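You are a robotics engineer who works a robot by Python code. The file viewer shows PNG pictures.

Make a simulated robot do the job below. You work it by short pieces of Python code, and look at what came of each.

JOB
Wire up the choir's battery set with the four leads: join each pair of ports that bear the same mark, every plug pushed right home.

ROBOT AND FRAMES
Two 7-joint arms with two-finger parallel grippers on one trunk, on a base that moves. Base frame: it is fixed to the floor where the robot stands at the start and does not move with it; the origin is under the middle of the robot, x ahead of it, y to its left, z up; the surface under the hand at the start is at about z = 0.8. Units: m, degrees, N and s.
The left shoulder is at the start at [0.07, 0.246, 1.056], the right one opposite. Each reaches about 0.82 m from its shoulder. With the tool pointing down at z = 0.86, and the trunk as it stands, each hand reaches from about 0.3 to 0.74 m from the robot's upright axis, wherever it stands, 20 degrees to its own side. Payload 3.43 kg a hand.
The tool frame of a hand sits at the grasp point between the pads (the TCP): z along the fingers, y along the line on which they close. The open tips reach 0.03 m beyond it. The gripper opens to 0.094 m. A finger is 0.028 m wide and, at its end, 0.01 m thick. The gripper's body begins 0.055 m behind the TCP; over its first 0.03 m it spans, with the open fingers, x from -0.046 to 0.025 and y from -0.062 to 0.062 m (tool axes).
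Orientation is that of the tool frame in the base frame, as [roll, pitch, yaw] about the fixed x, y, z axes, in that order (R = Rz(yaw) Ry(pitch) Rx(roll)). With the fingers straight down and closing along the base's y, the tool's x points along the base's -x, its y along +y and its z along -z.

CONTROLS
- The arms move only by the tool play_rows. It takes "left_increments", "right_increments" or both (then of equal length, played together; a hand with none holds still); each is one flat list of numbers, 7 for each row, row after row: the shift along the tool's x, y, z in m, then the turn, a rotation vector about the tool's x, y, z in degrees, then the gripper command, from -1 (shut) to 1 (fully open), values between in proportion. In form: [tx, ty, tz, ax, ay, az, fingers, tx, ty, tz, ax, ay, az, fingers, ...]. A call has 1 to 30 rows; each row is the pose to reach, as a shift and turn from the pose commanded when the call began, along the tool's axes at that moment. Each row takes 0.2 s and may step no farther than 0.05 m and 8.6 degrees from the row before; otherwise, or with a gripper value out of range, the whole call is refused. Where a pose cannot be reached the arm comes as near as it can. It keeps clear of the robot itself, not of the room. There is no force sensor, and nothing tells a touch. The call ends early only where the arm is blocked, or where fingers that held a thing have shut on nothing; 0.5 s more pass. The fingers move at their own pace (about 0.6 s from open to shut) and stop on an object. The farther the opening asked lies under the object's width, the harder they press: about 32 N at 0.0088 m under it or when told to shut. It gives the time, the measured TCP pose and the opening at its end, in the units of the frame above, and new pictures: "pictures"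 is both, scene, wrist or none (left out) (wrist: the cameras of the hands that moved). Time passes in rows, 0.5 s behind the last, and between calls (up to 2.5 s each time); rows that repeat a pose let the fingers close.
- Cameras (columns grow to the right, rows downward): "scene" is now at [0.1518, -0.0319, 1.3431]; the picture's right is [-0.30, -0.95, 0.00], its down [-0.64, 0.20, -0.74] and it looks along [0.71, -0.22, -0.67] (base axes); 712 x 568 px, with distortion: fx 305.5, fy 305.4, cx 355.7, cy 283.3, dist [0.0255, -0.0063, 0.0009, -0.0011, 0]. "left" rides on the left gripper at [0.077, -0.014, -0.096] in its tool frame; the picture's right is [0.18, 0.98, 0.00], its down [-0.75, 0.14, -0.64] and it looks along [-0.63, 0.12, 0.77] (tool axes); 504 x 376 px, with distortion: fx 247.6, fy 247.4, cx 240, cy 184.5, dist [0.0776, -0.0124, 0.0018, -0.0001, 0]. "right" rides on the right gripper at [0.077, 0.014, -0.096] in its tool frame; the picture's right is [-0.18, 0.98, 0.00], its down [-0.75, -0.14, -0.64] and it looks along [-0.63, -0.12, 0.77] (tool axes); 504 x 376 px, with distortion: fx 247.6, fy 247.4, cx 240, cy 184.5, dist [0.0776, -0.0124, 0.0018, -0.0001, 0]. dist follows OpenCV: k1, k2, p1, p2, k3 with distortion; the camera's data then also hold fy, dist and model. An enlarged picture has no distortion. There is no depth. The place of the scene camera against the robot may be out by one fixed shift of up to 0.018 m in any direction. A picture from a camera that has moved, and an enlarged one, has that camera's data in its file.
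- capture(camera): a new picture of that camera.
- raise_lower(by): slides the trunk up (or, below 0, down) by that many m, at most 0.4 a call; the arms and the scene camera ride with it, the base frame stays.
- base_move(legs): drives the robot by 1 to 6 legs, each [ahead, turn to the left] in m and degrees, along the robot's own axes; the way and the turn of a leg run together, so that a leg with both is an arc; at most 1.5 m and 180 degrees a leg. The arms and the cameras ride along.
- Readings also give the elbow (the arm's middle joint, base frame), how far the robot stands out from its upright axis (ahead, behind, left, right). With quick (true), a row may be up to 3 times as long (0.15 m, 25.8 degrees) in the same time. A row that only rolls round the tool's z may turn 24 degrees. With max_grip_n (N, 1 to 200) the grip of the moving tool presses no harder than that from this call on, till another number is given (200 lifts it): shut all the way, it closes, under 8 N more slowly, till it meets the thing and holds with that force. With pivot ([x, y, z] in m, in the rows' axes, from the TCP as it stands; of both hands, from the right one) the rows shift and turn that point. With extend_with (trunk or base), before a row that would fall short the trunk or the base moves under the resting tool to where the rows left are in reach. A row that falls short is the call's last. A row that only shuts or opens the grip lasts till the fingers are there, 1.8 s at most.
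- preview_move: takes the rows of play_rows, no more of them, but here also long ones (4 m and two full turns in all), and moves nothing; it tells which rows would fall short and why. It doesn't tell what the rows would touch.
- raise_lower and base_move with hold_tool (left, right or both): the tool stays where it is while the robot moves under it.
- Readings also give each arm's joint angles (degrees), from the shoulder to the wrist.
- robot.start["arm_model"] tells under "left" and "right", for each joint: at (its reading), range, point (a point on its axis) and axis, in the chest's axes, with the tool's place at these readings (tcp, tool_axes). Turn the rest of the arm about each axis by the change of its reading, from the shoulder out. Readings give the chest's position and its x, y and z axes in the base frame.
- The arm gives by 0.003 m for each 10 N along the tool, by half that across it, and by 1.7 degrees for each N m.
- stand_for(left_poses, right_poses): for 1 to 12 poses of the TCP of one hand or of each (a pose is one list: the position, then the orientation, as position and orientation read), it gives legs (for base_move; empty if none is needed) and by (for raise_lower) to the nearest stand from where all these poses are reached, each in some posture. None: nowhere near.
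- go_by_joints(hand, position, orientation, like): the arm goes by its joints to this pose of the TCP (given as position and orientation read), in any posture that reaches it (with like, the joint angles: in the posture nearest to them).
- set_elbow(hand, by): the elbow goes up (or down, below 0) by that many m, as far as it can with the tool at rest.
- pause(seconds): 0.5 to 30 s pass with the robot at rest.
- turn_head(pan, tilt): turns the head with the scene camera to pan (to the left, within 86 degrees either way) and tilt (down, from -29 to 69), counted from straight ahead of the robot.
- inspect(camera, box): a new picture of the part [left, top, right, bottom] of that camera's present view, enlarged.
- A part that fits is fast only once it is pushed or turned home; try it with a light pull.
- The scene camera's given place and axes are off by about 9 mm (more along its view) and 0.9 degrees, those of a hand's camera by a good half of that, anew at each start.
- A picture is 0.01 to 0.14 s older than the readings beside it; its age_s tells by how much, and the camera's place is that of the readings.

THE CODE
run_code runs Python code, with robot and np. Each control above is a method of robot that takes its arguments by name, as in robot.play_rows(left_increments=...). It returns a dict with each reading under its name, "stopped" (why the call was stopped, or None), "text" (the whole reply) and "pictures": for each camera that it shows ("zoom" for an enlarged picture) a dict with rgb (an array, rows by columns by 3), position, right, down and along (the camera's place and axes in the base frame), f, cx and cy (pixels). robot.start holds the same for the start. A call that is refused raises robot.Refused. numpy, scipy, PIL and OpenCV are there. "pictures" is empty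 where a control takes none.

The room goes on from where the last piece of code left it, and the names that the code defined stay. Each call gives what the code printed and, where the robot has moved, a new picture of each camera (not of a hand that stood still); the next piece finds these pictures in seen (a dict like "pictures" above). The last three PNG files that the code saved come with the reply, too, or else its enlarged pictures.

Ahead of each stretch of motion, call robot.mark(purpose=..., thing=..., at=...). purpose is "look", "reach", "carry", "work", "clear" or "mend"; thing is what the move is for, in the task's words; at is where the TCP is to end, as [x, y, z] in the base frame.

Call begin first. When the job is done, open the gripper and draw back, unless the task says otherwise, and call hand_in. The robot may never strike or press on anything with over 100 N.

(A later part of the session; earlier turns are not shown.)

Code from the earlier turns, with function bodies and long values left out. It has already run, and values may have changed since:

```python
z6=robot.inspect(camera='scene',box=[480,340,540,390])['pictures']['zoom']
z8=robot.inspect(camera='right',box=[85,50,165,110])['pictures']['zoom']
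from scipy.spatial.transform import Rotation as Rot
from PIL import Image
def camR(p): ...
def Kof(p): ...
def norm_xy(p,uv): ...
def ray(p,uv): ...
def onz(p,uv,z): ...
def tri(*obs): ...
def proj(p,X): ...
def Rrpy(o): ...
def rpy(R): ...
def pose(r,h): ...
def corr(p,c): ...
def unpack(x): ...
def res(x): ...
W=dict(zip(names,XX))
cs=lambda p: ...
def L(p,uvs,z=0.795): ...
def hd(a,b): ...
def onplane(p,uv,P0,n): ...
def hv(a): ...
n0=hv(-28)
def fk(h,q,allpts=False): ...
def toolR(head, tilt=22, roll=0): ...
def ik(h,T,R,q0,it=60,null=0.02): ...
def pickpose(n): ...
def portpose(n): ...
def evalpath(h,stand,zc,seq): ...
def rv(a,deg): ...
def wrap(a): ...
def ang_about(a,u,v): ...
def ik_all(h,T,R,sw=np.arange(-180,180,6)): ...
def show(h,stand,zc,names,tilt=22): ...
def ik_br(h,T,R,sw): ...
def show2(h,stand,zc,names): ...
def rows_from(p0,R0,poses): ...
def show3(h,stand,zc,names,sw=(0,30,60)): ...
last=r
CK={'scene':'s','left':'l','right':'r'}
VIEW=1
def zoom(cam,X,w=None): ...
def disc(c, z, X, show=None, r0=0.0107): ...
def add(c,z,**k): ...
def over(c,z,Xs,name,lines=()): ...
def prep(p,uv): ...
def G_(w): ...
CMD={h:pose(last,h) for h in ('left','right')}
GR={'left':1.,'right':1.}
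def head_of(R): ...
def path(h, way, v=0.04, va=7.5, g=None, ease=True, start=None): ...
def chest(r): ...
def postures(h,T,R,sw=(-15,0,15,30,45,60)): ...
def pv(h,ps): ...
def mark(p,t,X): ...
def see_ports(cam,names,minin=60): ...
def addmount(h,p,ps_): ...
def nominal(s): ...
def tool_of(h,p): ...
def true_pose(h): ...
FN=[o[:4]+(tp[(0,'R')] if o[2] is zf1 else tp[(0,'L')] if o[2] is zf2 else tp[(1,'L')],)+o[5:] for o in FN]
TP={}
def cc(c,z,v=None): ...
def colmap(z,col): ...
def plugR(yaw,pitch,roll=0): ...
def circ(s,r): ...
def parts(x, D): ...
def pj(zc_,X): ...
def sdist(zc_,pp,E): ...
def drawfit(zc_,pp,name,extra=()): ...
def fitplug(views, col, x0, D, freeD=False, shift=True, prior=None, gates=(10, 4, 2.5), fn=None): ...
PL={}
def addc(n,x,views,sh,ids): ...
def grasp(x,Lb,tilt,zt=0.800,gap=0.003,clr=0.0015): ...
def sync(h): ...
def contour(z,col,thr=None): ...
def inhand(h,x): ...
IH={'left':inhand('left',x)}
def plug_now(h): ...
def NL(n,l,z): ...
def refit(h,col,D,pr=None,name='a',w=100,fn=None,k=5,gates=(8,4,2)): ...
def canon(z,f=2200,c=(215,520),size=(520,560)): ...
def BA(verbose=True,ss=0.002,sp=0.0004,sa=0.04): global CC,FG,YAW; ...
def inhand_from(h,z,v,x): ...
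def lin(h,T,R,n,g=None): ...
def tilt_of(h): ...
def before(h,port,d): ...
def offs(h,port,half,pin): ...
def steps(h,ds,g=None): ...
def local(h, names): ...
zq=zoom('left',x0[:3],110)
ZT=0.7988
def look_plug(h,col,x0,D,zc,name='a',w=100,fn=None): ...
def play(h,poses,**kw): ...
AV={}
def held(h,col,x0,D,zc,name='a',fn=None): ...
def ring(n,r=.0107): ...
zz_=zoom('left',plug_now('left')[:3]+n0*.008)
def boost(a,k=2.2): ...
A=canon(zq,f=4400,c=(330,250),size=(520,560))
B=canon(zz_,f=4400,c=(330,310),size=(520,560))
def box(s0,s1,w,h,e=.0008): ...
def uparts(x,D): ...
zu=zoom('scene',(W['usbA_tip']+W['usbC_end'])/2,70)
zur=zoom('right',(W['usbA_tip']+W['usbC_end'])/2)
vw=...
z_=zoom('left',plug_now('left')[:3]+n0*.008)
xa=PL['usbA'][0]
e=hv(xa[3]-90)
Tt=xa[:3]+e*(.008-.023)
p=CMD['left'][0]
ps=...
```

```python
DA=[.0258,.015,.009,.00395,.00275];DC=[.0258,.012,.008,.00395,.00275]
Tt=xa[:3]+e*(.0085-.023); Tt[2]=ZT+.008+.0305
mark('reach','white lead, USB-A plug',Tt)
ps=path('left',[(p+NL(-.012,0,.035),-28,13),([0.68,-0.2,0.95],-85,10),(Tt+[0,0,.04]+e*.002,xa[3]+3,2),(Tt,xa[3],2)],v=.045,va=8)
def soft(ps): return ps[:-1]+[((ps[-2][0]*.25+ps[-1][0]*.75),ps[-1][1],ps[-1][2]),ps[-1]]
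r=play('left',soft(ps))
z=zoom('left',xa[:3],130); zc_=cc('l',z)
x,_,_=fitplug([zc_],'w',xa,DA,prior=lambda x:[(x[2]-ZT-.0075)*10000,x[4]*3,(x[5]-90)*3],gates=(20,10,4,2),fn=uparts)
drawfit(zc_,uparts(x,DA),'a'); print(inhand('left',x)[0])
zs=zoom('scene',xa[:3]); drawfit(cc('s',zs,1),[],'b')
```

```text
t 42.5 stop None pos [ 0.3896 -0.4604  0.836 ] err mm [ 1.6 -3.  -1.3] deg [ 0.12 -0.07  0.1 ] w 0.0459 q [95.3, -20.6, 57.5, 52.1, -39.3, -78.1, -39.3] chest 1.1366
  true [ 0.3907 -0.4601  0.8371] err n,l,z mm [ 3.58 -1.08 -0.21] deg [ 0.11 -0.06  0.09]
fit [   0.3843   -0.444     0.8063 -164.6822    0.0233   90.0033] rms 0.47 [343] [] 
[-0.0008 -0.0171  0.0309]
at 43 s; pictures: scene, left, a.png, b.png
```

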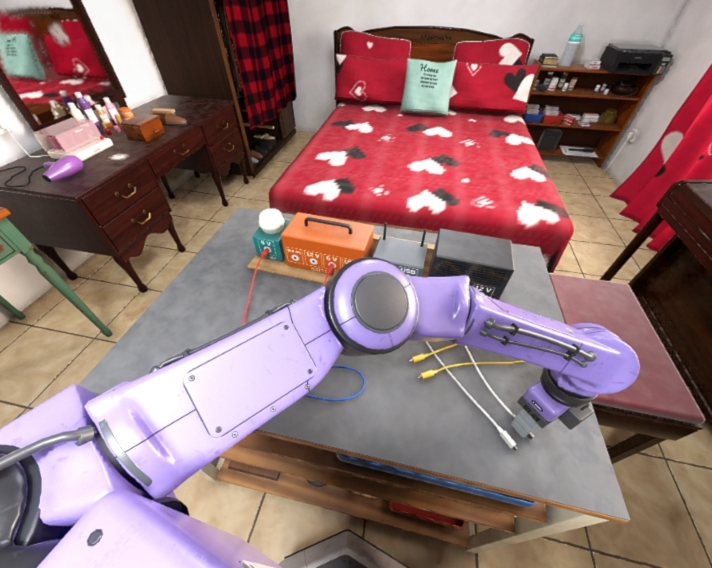

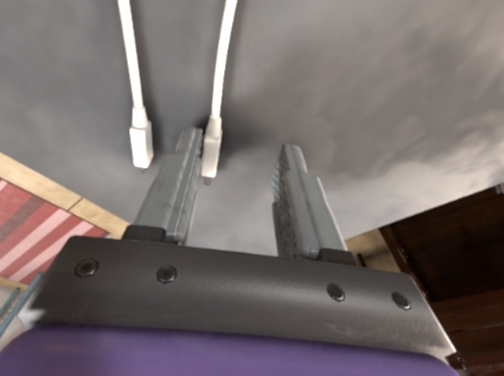

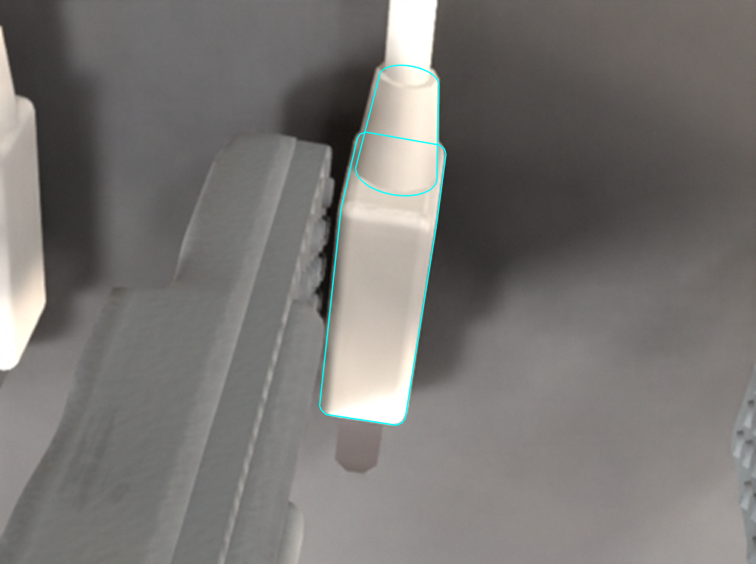

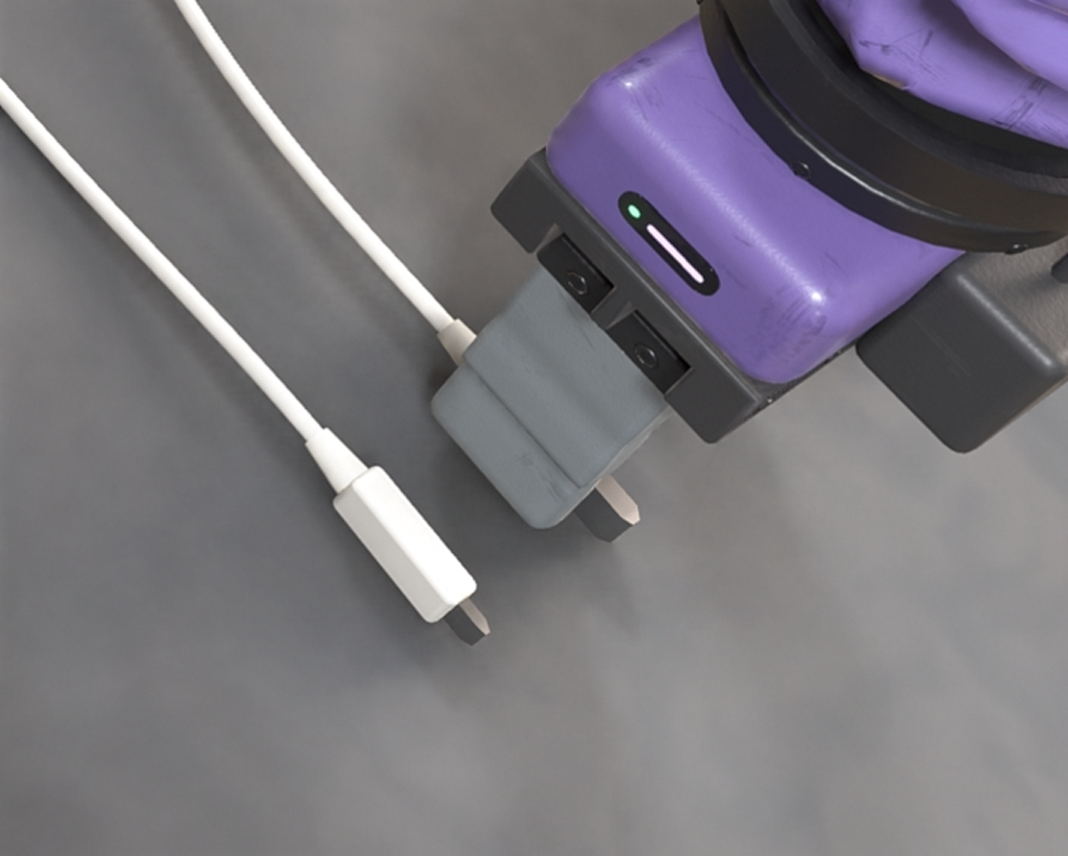

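```python
p,R=CMD['left']; mark('work','roll USB-A plug on to its flat side',p-e*.015+[0,0,.0075])
r=play('left',[(p-e*a_/1000+[0,0,b_/1000],R,GR['left']) for a_,b_ in ((2,1.2),(6,4.2),(10.5,6.7),(15.5,7.5))])
z=zoom('left',xa[:3]-e*.012,130); drawfit(cc('l',z),[],'a')
zs=zoom('scene',xa[:3]); drawfit(cc('s',zs,1),[],'b')
```

```text
t 43.8 stop None pos [ 0.3928 -0.4727  0.8443] err mm [ 0.7 -0.3 -0.5] deg [ 0.12 -0.07  0.2 ] w 0.0459 q [93.7, -23.5, 58.0, 45.1, -37.4, -81.6, -41.1] chest 1.1366
  true [ 0.3939 -0.475   0.844 ] err n,l,z mm [ 2.73 -1.47 -0.77] deg [ 0.16 -0.09  0.14]
at 44 s; pictures: scene, left, a.png, b.png
```

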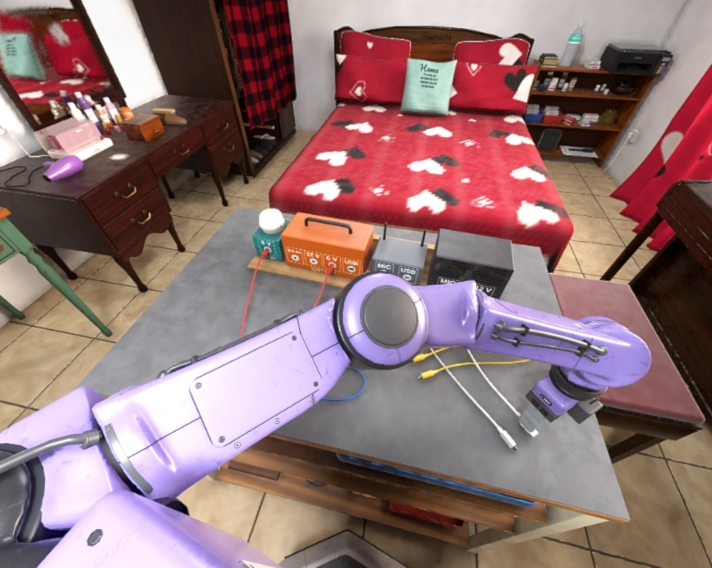

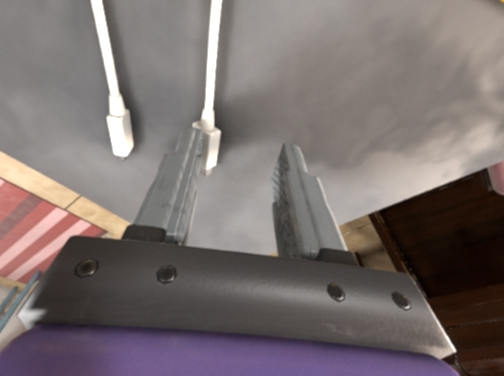

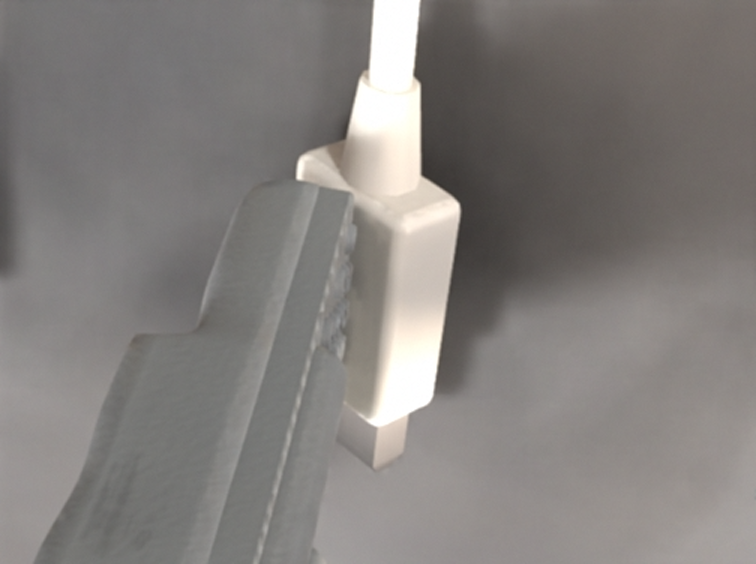

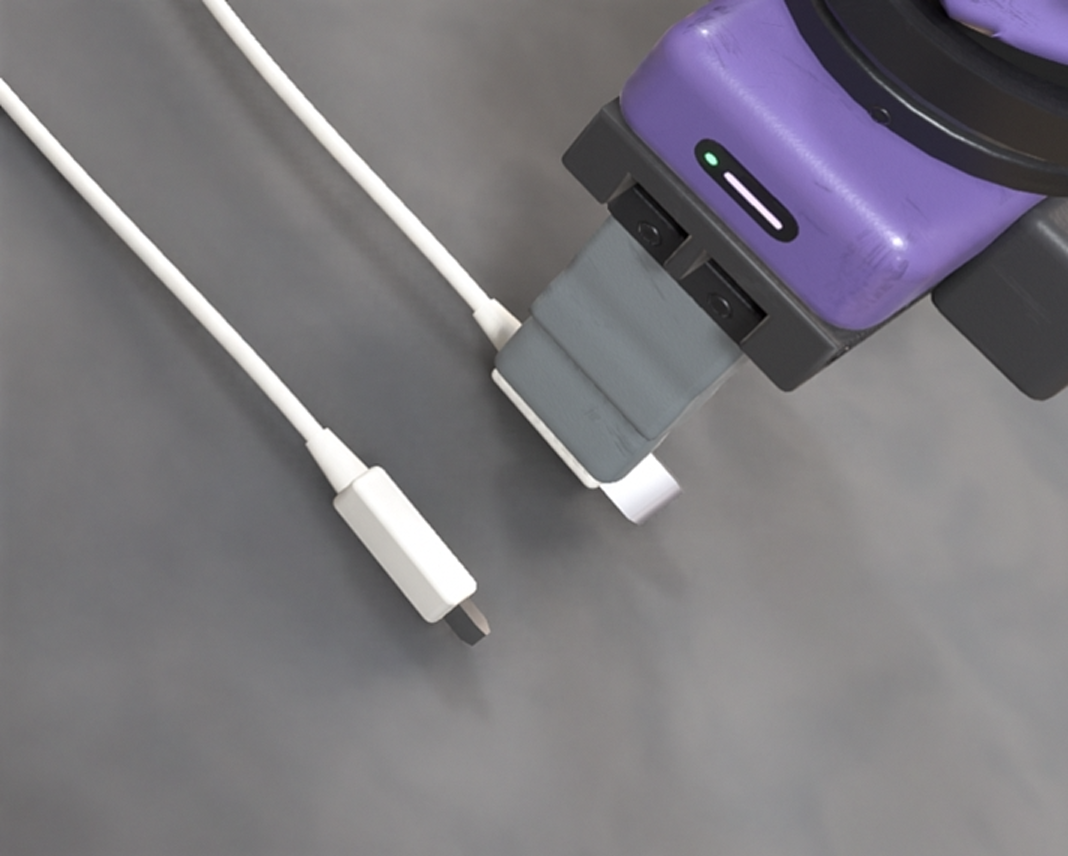

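```python
def restz(D,roll): a_=np.radians(roll); return (D[1]/2-.0008)*abs(np.sin(a_))+(D[2]/2-.0008)*abs(np.cos(a_))+.0008
for r0 in (40,140):
    x0=xa.copy(); x0[:3]-=e*.009; x0[5]=r0
    x,_,_=fitplug([cc('l',z)],'w',x0,DA,prior=lambda x:[(x[2]-ZT-restz(DA,x[5]))*10000,x[4]*1],gates=(20,10,4,2),fn=uparts)
    drawfit(cc('l',z),uparts(x,DA),'a%d'%r0); print(inhand('left',x)[0])
    p,R=TP['left']; print('finger edge in plug',[(plugR(*x[3:]).T@(p+R@[s*.014,-.023,.03]-x[:3])*1000).round(1) for s in (1,-1)])
```

```text
fit [   0.3866   -0.4546    0.8069 -163.889    -0.1379   43.8203] rms 0.7 [434] [] 
[-0.0003 -0.0215  0.0372]
finger edge in plug [array([-14.6,   3.7,   5.8]), array([13.4,  4.1,  6.7])]
fit [   0.3857   -0.4548    0.8052 -163.8913    0.4471  162.1551] rms 0.95 [318] [] 
[-0.0012 -0.0216  0.039 ]
finger edge in plug [array([-15.4,   3.8,  -7.8]), array([12.6,  4.3, -8.4])]
at 44 s; pictures: a40.png, a140.png
```

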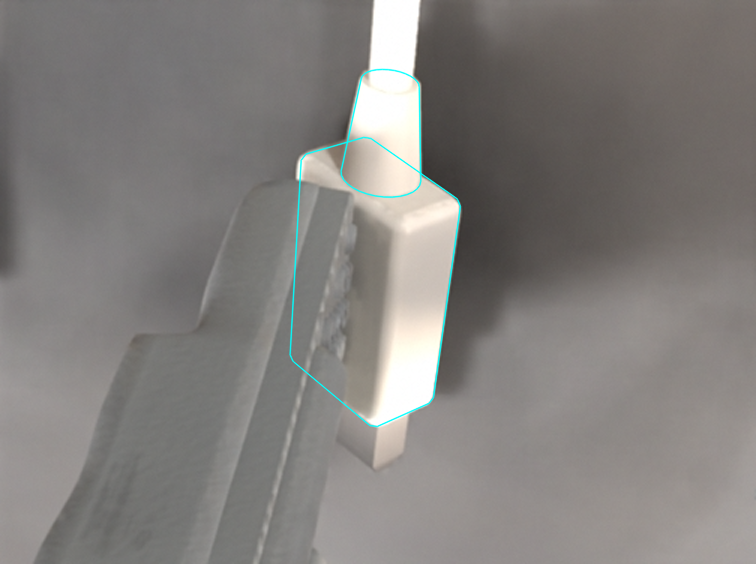

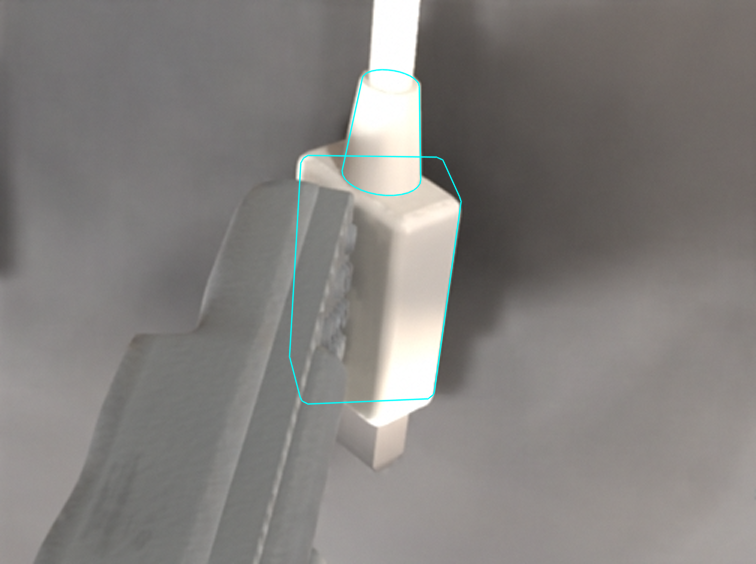

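```python
p,R=CMD['left']; mark('work','roll USB-A plug on to its flat side',p-e*.007+[0,0,-.0053])
r=play('left',[(p-e*a_/1000+[0,0,b_/1000],R,GR['left']) for a_,b_ in ((3.5,-1.8),(6,-4.2),(7,-5.3))])
z=zoom('left',xa[:3]-e*.016,130); drawfit(cc('l',z),[],'a')
zs=zoom('scene',xa[:3]); drawfit(cc('s',zs,1),[],'b')
```

```text
t 45.2 stop None pos [ 0.3966 -0.4806  0.8397] err mm [ 2.6 -1.5  0.2] deg [ 0.12 -0.07  0.2 ] w 0.0456 q [85.7, -23.4, 69.8, 39.3, -50.0, -88.9, -38.9] chest 1.1368
  true [ 0.3961 -0.4819  0.8393] err n,l,z mm [ 3.16 -1.45 -0.2 ] deg [ 0.16 -0.11  0.18]
at 45 s; pictures: scene, left, a.png, b.png
```

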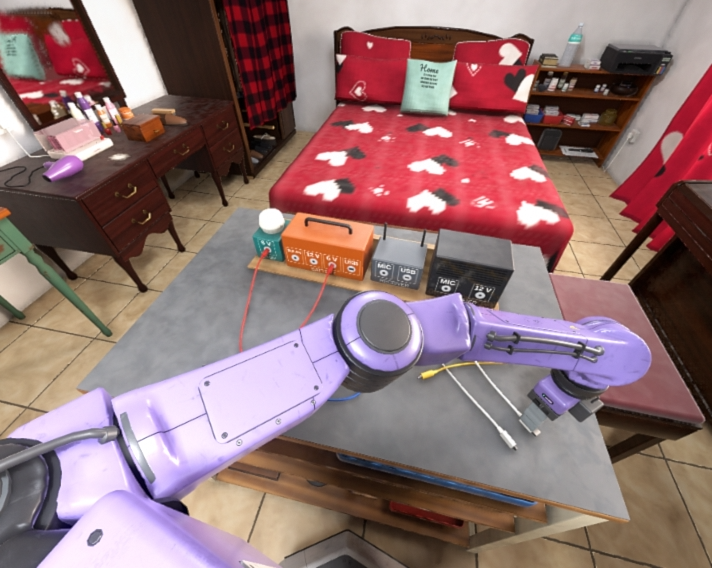

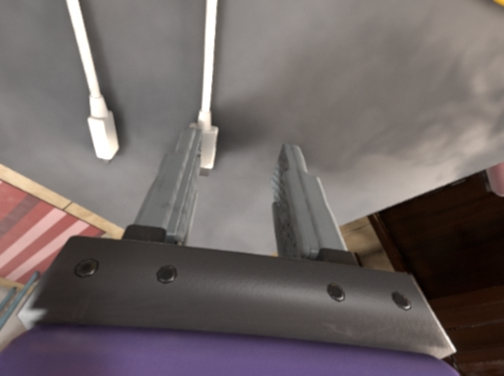

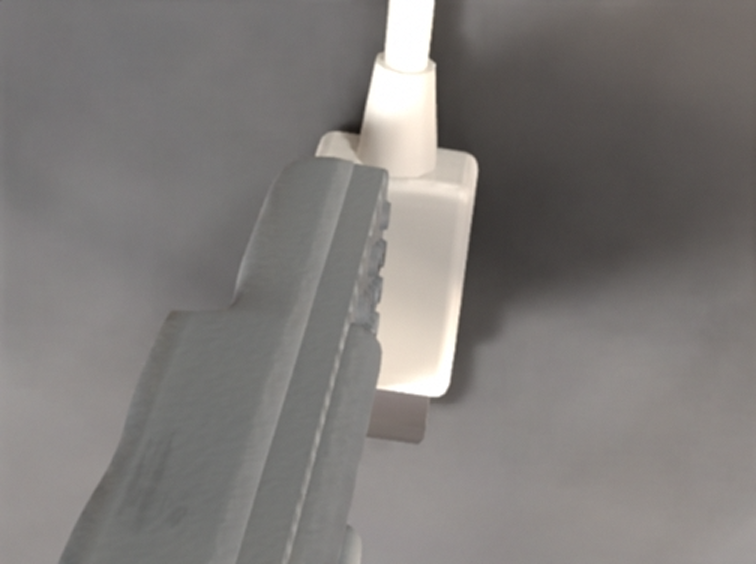

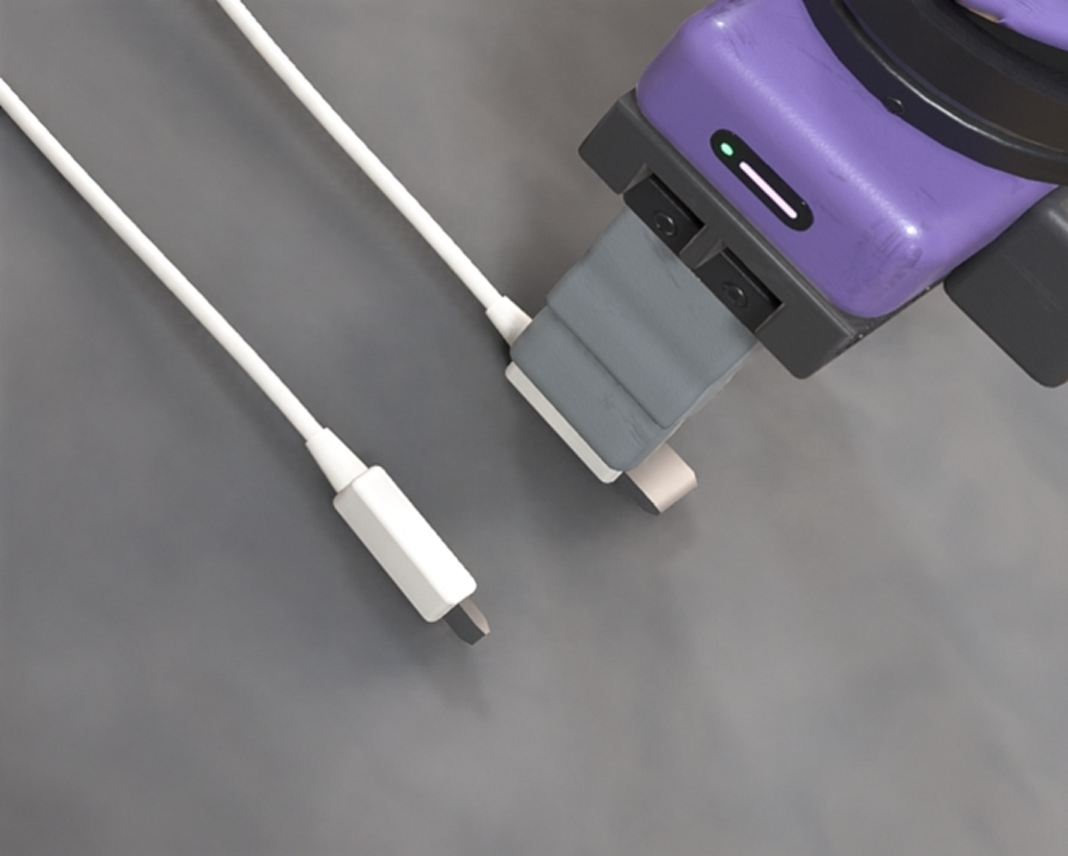

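```python
x0=xa.copy(); x0[:3]-=e*.018; x0[5]=0; x0[2]=ZT+.0045
x,_,_=fitplug([cc('l',z)],'w',x0,DA,prior=lambda x:[(x[2]-ZT-.0045)*10000,x[4]*1,x[5]*.3],gates=(20,10,4,2),fn=uparts); print(inhand('left',x)[0])
CMD['left']=(CMD['left'][0]+np.array([.0012,-.0015,0]),CMD['left'][1]); p,R=CMD['left']
g=grasp(x,.0258,12,zt=ZT,gap=.004,clr=.001); mark('reach','white lead, USB-A plug',g[0])
ps=path('left',[(p+e*.002+[0,0,.004],x[3],3),(g[0]+[0,0,.008]-e*.003,x[3],10),g],v=.008,va=4)
r=play('left',ps)
def look_usb(x0,D,name='a',h='left'):
    z=zoom(h,x0[:3],110); zc_=cc(CK[h],z); dz=TP[h][0][2]-AV[h][2]
    x,_,_=fitplug([zc_],'w',x0,D,prior=lambda x:[(x[2]-ZT-dz-restz(D,x[5]))*10000,x[4]*1],gates=(20,10,4,2),fn=uparts)
    drawfit(zc_,uparts(x,D),name); print('in tool',inhand(h,x)[0],'yaw diff',round(float(wrap(x[3]-head_of(TP[h][1])[0])),1)); return x,z
x,z=look_usb(x,DA)
```

```text
fit [   0.3882   -0.4604    0.8033 -163.0077    0.3081    2.8381] rms 0.66 [430] [] 
[-0.0007 -0.0228  0.0361]
t 46.8 stop None pos [ 0.3996 -0.4578  0.8325] err mm [ 0.9 -0.7  0.4] deg [ 0.03 -0.1   0.11] w 0.0456 q [85.8, -11.5, 72.2, 53.7, -49.1, -80.8, -40.3] chest 1.1368
  true [ 0.3992 -0.4567  0.8314] err n,l,z mm [ 0.19  0.64 -0.61] deg [-0.07 -0.04  0.27]
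fit [   0.3877   -0.4603    0.8031 -162.3017    0.2822    3.2828] rms 0.95 [147] [] 
in tool [-0.0059 -0.      0.0302] yaw diff 0.4
at 47 s; pictures: scene, left, a.png
```

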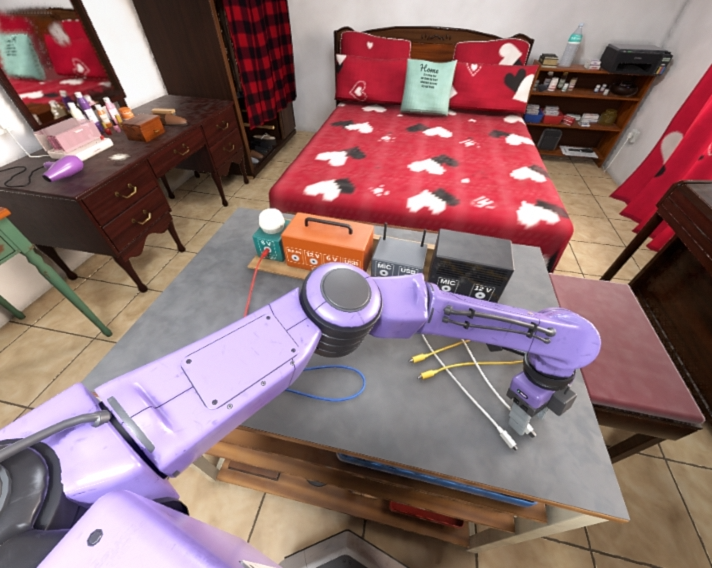

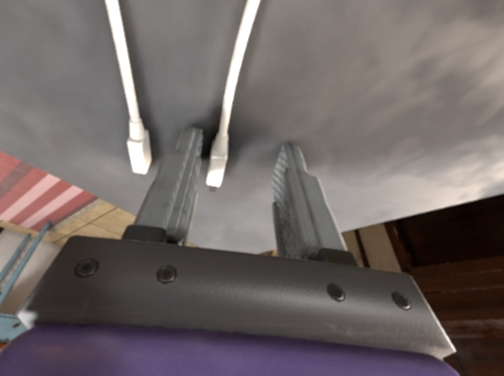

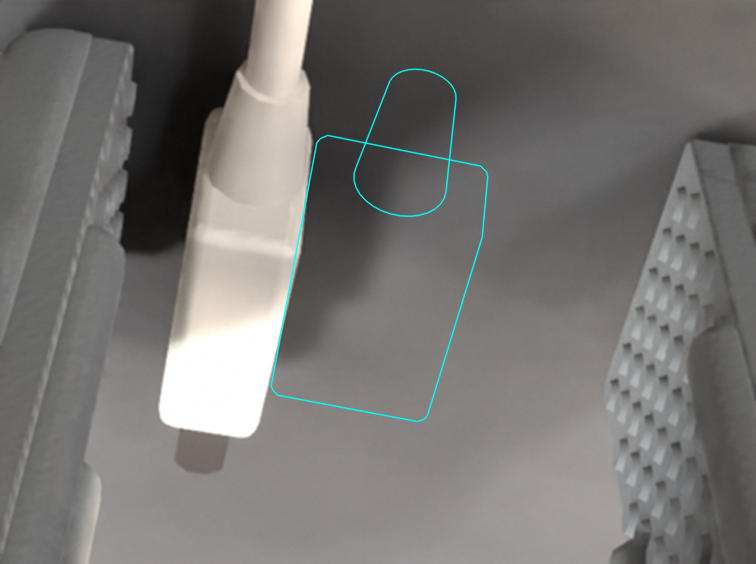

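```python
x0=x.copy(); x0[:3]+=e*.0115; x0[2]+=.003; x0[5]=90
xa,zA=look_usb(x0,DA,'c')
TP['right']=true_pose('right'); pr,Rr=TP['right']; print(pr,rpy(Rr),last['right_position'],CMD['right'][0])
Xa=[pr+Rr@[sx*.014,.0476,.03] for sx in(1,-1)]; Xb=[pr+Rr@[sx*.014,-.0476,.03] for sx in(1,-1)]
zd2=zoom('right',np.mean(Xa,0)); ze2=zoom('right',np.mean(Xb,0))
over('r',zd2,Xa,'a');over('r',ze2,Xb,'b')
```

```text
fit [   0.3847   -0.4479    0.8058 -164.5276    1.0723   89.9092] rms 0.51 [439] [] 
in tool [-0.0057 -0.0127  0.0274] yaw diff -1.8
[ 0.249  -0.4364  1.2226] [179.9284   0.0683 141.9464] [0.2489, -0.4374, 1.2241] [ 0.2508 -0.4386  1.223 ]
at 47 s; pictures: c.png, a.png, b.png
```

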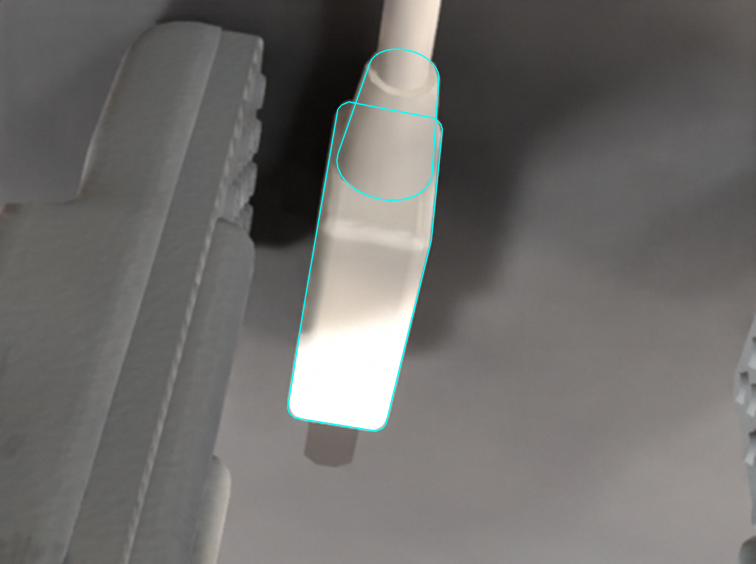

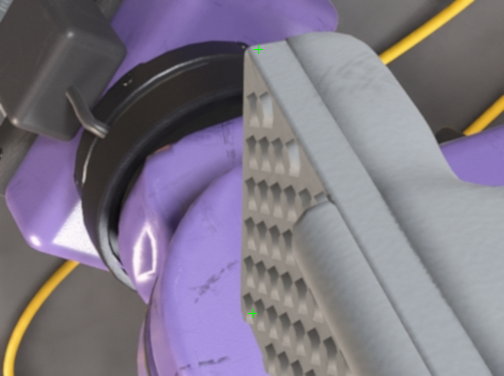

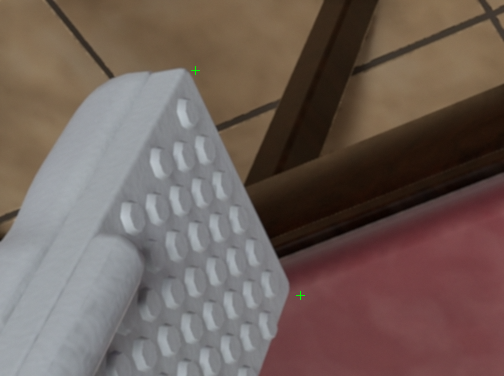

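```python
for z_,uv,sx,sy in ((zd2,(246,44),1,1),(zd2,(242,312),-1,1),(ze2,(184,67),1,-1),(ze2,(290,287),-1,-1)): FN.append((None,'r',z_,np.array(uv,float),(pr,Rr),(sx,sy,.047),2 if uv[1]!=312 else 5))
BA(['bUSB','r1_c'],sp=.0007,sa=.06)
CMD['right']=(np.array([0.2497,-0.4374,1.2233]),Rr)
def tongue_grasp(x,Lb,tilt=6,gap=.0012,clr=.0012):
    t=np.radians(tilt); T=x[:3]+hv(x[3])*(Lb/2+gap+.03*np.sin(t)+.014*np.cos(t)); T[2]=ZT+clr+.03*np.cos(t)+.014*np.sin(t); return T,x[3]+180,tilt
gr=tongue_grasp(xa,.0258); ihr=toolR(*gr[1:]).T@(np.r_[xa[:2],ZT+.0075]-gr[0]); print(gr,ihr)
HO=np.array([0.405,-0.43,0.87]); psi=-152.
ihl=np.array([-0.0065,0,0.0265])
Rl_=toolR(psi,13,55); Tl=HO-Rl_@ihl; Rr_=toolR(psi+180,6,35); Tr=HO-Rr_@ihr
postures('left',Tl,Rl_);print();postures('right',Tr,Rr_);print();postures('right',gr[0],toolR(*gr[1:]))
p=CMD['left'][0]
Lw=Tl-Rl_[:,2]*.065
psl=path('left',[(p+[0,0,.03]+e*.004,-162,12,2),(Lw,psi,13,55)],v=.035,va=7)
pre=gr[0]+hv(xa[3])*.003+[0,0,.008]
psr=soft(path('right',[(pre+[-.015,-.005,.07],gr[1]-4,6),(pre,*gr[1:])],v=.04,g=G_(.03)))
print(len(psl),len(psr))
def pad(a,b): n=max(len(a),len(b)); return a+[a[-1]]*(n-len(a)),b+[b[-1]]*(n-len(b))
def pv2(a,b): a,b=pad(a,b); t=robot.preview_move(left_increments=rows_from(*CMD['left'],a),right_increments=rows_from(*CMD['right'],b))['text']; print(len(a),t); return t
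a_,b_=pad(psl,psr); pv2(a_,b_)
pv2(a_+[a_[-1]]*2+[(Tl,Rl_,0.)],b_+[(gr[0],toolR(*gr[1:]),-1.),(Tr,Rr_,-1.),(Tr,Rr_,-1.)])
for u,v in zip(a_,b_): print(u[0],u[0]-.19*u[1][:,2],v[0])
```

```text
cost 31.0 n 115 G [-0.038   0.6774] yaw -28.01
s [ 2.6 14.4 20.1] [ 0.09  0.75 -0.27] sd [1.6 1.6 1.6] [0.08 0.08 0.07]
l [ 0.9 -4.1 -3.1] [ 0.18 -0.2  -0.2 ] sd [0.2 0.3 0.7] [0.11 0.07 0.06]
r [ 2.8 -1.1  0.3] [ 0.3  -0.31 -0.27] sd [0.3 0.3 0.7] [0.11 0.1  0.08]
bad []
(4, 'l') [-0.5  0.5  0. ] [-0.01 -0.01 -0.  ]
(6, 'l') [ 0.6 -0.4 -0.7] [0.01 0.   0.  ]
(7, 'l') [-0.8  0.1  0.3] [ 0.   -0.   -0.02]
(12, 'l') [-0.1 -0.3  0.4] [-0.   -0.02  0.11]
bUSB [ 0.8162 -0.2126  0.848 ] [0.7 0.4 0.7] n,l 0.8204 0.1955
r1_c [0.7256 0.265  0.8046] [0.5 0.6 0.7] n,l 0.5162 0.5747
(array([ 0.3546, -0.4563,  0.8313]), np.float64(15.472401755385988), 6) [-0.0284 -0.      0.0281]
    15 3 [ 131.  -20.   35.  113. -159.  -47.   91.]
    30 10 [ 123.  -10.   40.  113. -154.  -49.   75.]
    45 13 [ 114.   -0.   46.  113. -151.  -53.   59.]
    60 15 [ 104.    8.   54.  113. -149.  -56.   45.]

    -15 10 [124. -13.  -9.  84. -63. -91. -55.]
    0 21 [125.  -2.   2.  84. -46. -85. -49.]
    15 31 [124.   8.  12.  84. -30. -82. -41.]
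    30 41 [120.  18.  24.  84. -15. -83. -31.]
    45 51 [114.  28.  36.  84.  -2. -86. -20.]
    60 58 [106.  35.  52.  84.  10. -92.  -9.]

    -15 4 [136. -19.  -1. 114. -57. -28. -80.]
    0 17 [136.  -6.   6. 114. -20. -20. -54.]
    15 30 [133.   7.  13. 114.  25. -22. -16.]
    30 30 [129.  20.  21. 114.  51. -32.   8.]
    45 30 [123.  32.  30. 114.  64. -45.  19.]
    60 30 [113.  43.  44. 114.  71. -59.  26.]
10 13
13 every row is in reach
16 every row is in reach
[ 0.3981 -0.4555  0.8487] [ 0.435  -0.4411  1.0345] [ 0.2544 -0.4403  1.2088]
[ 0.397  -0.4462  0.8768] [ 0.4282 -0.4155  1.0617] [ 0.2642 -0.4455  1.1782]
[ 0.3963 -0.434   0.8928] [ 0.4195 -0.3831  1.0744] [ 0.2743 -0.4502  1.145 ]
[ 0.3959 -0.4217  0.903 ] [ 0.4104 -0.3513  1.0789] [ 0.2848 -0.4542  1.1096]
[ 0.3955 -0.4094  0.9099] [ 0.401  -0.3205  1.0778] [ 0.2948 -0.4572  1.0739]
[ 0.3953 -0.3971  0.9146] [ 0.3917 -0.2909  1.0721] [ 0.3046 -0.4594  1.0381]
[ 0.3952 -0.3848  0.9176] [ 0.3826 -0.2628  1.0628] [ 0.314  -0.4608  1.0021]
[ 0.3951 -0.3724  0.9194] [ 0.3738 -0.2363  1.0502] [ 0.323  -0.4616  0.9661]
[ 0.395  -0.3601  0.9202] [ 0.3655 -0.2116  1.035 ] [ 0.3319 -0.462   0.9299]
[ 0.395  -0.3539  0.9203] [ 0.3616 -0.2     1.0265] [ 0.3403 -0.4617  0.8937]
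[ 0.395  -0.3539  0.9203] [ 0.3616 -0.2     1.0265] [ 0.3481 -0.4589  0.8574]
[ 0.395  -0.3539  0.9203] [ 0.3616 -0.2     1.0265] [ 0.3508 -0.4575  0.8438]
[ 0.395  -0.3539  0.9203] [ 0.3616 -0.2     1.0265] [ 0.3518 -0.4571  0.8393]
at 47 s; pictures: scene
```

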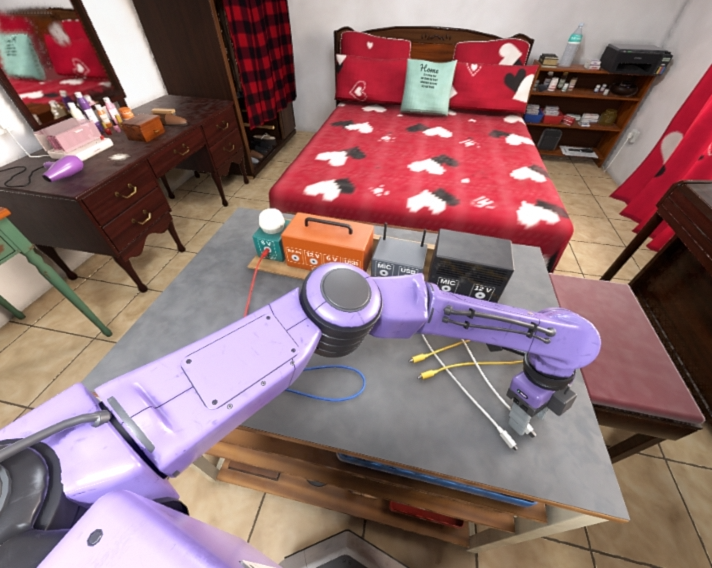

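```python
def play2(a,b,**kw):
    global last,VIEW
    a,b=pad(a,b); t=pv2(a,b)
    if 'fall short' in t: raise RuntimeError('not played')
    r=robot.play_rows(left_increments=rows_from(*CMD['left'],a),right_increments=rows_from(*CMD['right'],b),**kw); last=r; VIEW+=1
    for h,ps in (('left',a),('right',b)):
        CMD[h]=(ps[-1][0].copy(),ps[-1][1].copy()); GR[h]=ps[-1][2]; TP[h]=true_pose(h); AV[h]=(TP[h][0]+np.array(r[h+'_position']))/2
        print(h,'t',r['clock'],r['stopped'],AV[h],'err mm',((AV[h]-CMD[h][0])*1000).round(1),'deg',Rot.from_matrix(TP[h][1]@CMD[h][1].T).as_rotvec(degrees=True).round(2),'w',r[h+'_width'],'q',r[h+'_joint angles'])
        if r['stopped']: CMD[h]=(AV[h].copy(),TP[h][1])
    if r['stopped']: print(r['text'])
    return r
Rl_=toolR(psi,13,45); Tl=HO-Rl_@ihl; Rr_=toolR(psi+180,6,45); Tr=HO-Rr_@ihr
Lw=Tl-Rl_[:,2]*.075
psl=path('left',[(p+[0,0,.03]+e*.004,-162,12,2),(Lw,psi,13,45)],v=.04,va=7.5)
psr=[(*CMD['right'],G_(.03))]*2+psr
mark('reach','white lead, USB-A plug by its tongue, to turn it flat between the hands',gr[0])
r=play2(psl,psr)
x,z=look_usb(xa,DA,'a','right')
```

```text
15 every row is in reach
left t 50.3 None [ 0.3988 -0.3551  0.9364] err mm [ 0.4  0.3 -2.5] deg [ 0.12 -0.23  0.09] w 0.0457 q [107.1, 21.0, 64.4, 124.6, -124.3, -58.6, 25.7]
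right t 50.3 None [ 0.3533 -0.4579  0.8397] err mm [ 1.6 -0.8  0.4] deg [-0.01  0.11 -0.07] w 0.0307 q [102.0, 50.6, 58.0, 114.9, -74.0, -71.0, 29.3]
fit [   0.3868   -0.448     0.8054 -164.0549   -0.4663   89.119 ] rms 0.39 [449] [] 
in tool [-0.0325  0.0001  0.0369] yaw diff -179.5
at 50 s; pictures: scene, right, left, a.png
```

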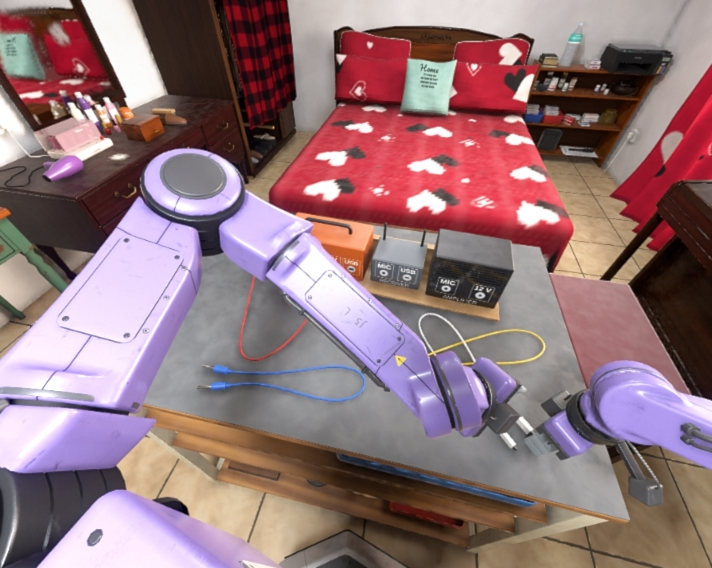

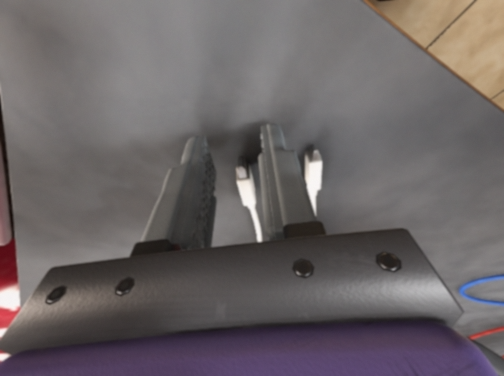

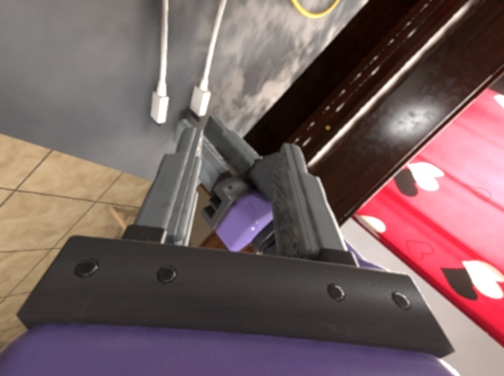

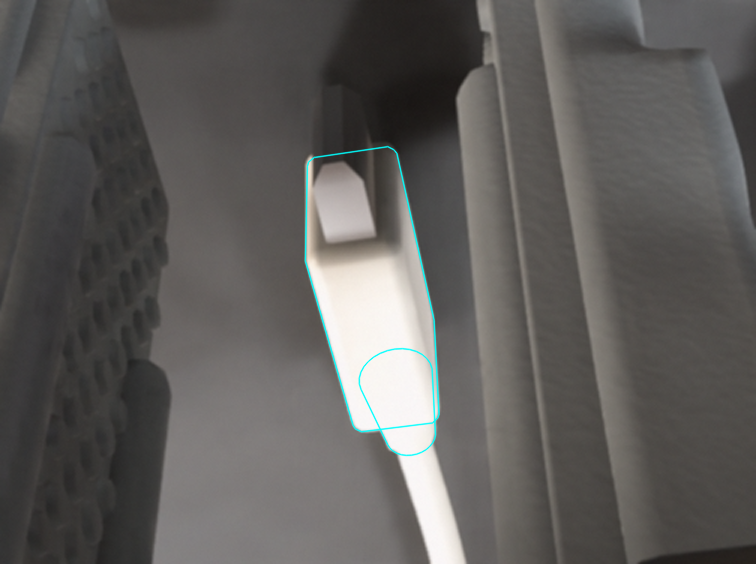

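```python
p,R=CMD['right']; d=R@[-.0038,.0001,.0083]
r=play('right',[(p+d*.65,R,GR['right']),(p+d,R,GR['right']),(p+d,R,-1.)])
IH['right']=(np.array([-.0287,0,.0285]),R.T@plugR(x[3],0,90))
zl=zoom('left',xa[:3]+hv(xa[3])*.01); drawfit(cc('l',zl),[],'a')
if 0.002<r['right_width']<0.006:
    p=CMD['right'][0]; Tr=HO-Rr_@IH['right'][0]; mark('carry','white lead, USB-A plug to the left hand',Tr)
    r=play('right',path('right',[(p+[0,0,.02],gr[1]+1,6,3),(Tr,psi+180,6,45)],v=.02,va=7))
    TP['left']=true_pose('left'); x0=plug_now('right'); print(x0)
    zl=zoom('left',x0[:3]); zc_=cc('l',zl)
    x,_,_=fitplug([zc_],'w',x0,DA,prior=lambda x:np.r_[(x[:3]-x0[:3])*100,(x[3:]-x0[3:])*.3],gates=(30,15,6,3,2),fn=uparts)
    drawfit(zc_,uparts(x,DA),'b'); print(inhand('left',x))
```

```text
t 51.9 stop None pos [ 0.3586 -0.4571  0.8306] err mm [ 2.4 -1.4 -0.8] deg [ 0.03 -0.1  -0.07] w 0.003 q [101.0, 49.2, 57.8, 113.5, -74.8, -69.8, 29.3] chest 1.1372
  true [ 0.3566 -0.4555  0.8304] err n,l,z mm [ 0.24  0.35 -1.05] deg [-0.11  0.09 -0.01]
t 54.2 stop None pos [ 0.3858 -0.4616  0.8882] err mm [ 0.2 -1.   0.3] deg [-0.26 -0.29  0.02] w 0.003 q [93.1, 36.1, 65.8, 74.2, -4.9, -108.9, -0.8] chest 1.1343
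  true [ 0.3861 -0.4612  0.8895] err n,l,z mm [ 0.73 -0.27  1.58] deg [-0.18 -0.26 -0.12]
[   0.4057   -0.4307    0.8716 -151.7827   -0.4759   45.281 ]
fit [   0.4071   -0.4274    0.8733 -145.1961   -5.2193   47.0855] rms 0.79 [577] [] 
(array([-0.0057,  0.0038,  0.0959]), array([[-0.9318,  0.0092, -0.3627],
       [ 0.0212,  0.9994, -0.029 ],
       [ 0.3622, -0.0347, -0.9314]]))
at 54 s; pictures: scene, right, a.png, b.png
```

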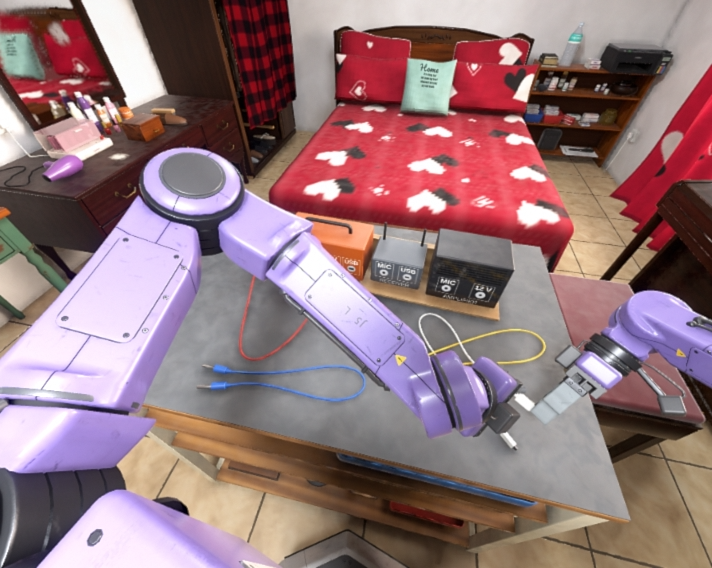

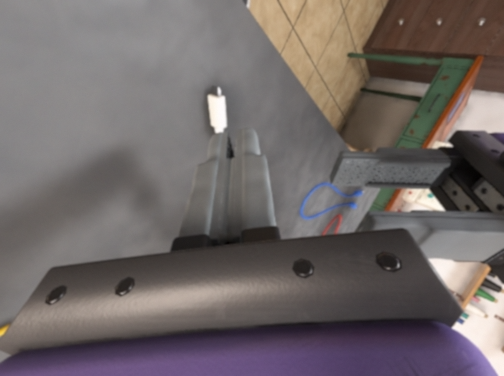

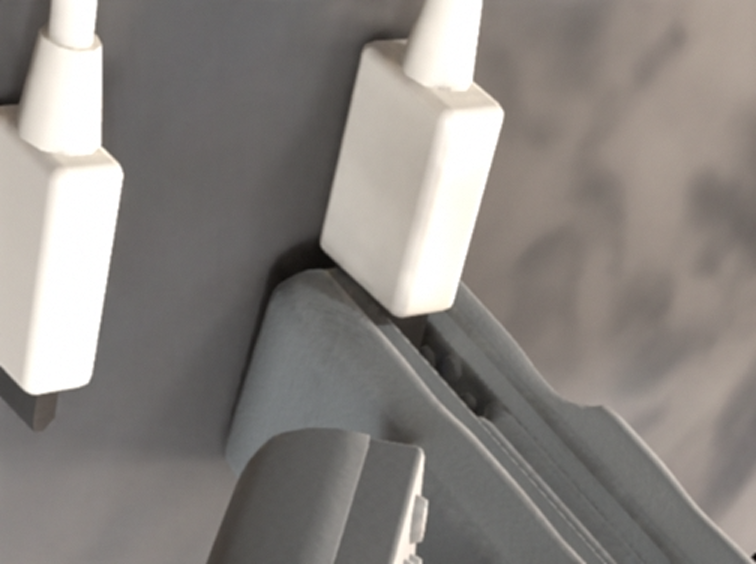

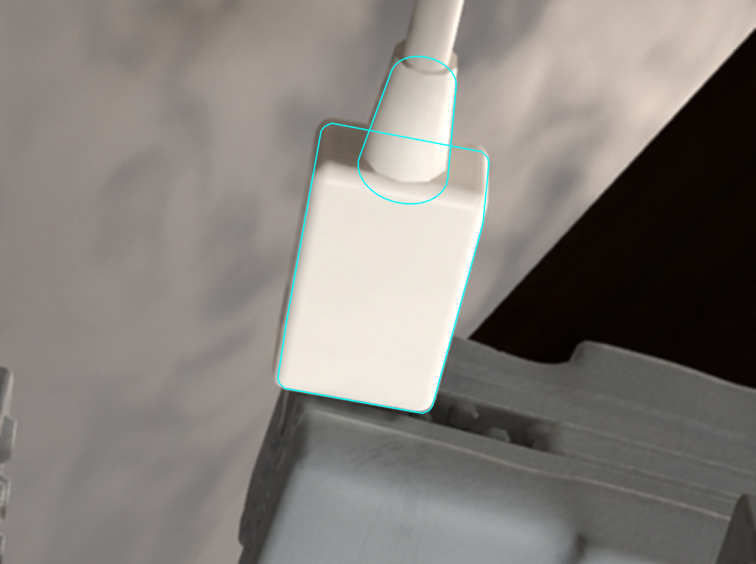

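```python
zs=zoom('scene',x0[:3],60); vw=[cc('l',zl),cc('s',zs,1)]
x,_,sh=fitplug(vw,'w',x0,DA,prior=lambda x:np.r_[(x[:3]-x0[:3])*100,(x[3:]-x0[3:])*3],gates=(30,15,6,3,2),fn=uparts)
drawfit(vw[0],uparts(x,DA),'a');drawfit(vw[1],uparts(x,DA),'b'); print(inhand('left',x))
X_,er=tri((vw[0],pj(vw[0],x[None,:3])[0]),(vw[1],pj(vw[1],x[None,:3])[0]+sh[1])); print(X_,er, TP['left'][1].T@(X_-TP['left'][0]), TP['left'][1].T@(x0[:3]-TP['left'][0]))
```

```text
fit [   0.4085   -0.4256    0.8741 -151.4847   -0.4172   48.4868] rms 1.67 [497, 779] [[44.2, 20.8]] 
(array([-0.004 ,  0.0037,  0.0943]), array([[-0.9728, -0.0108, -0.2316],
       [ 0.0034,  0.9982, -0.0606],
       [ 0.2318, -0.0597, -0.9709]]))
[ 0.4061 -0.4335  0.8691] [0.0002, 0.0002] [-0.008   0.0043  0.103 ] [-0.0079  0.0041  0.0992]
at 54 s; pictures: a.png, b.png
```

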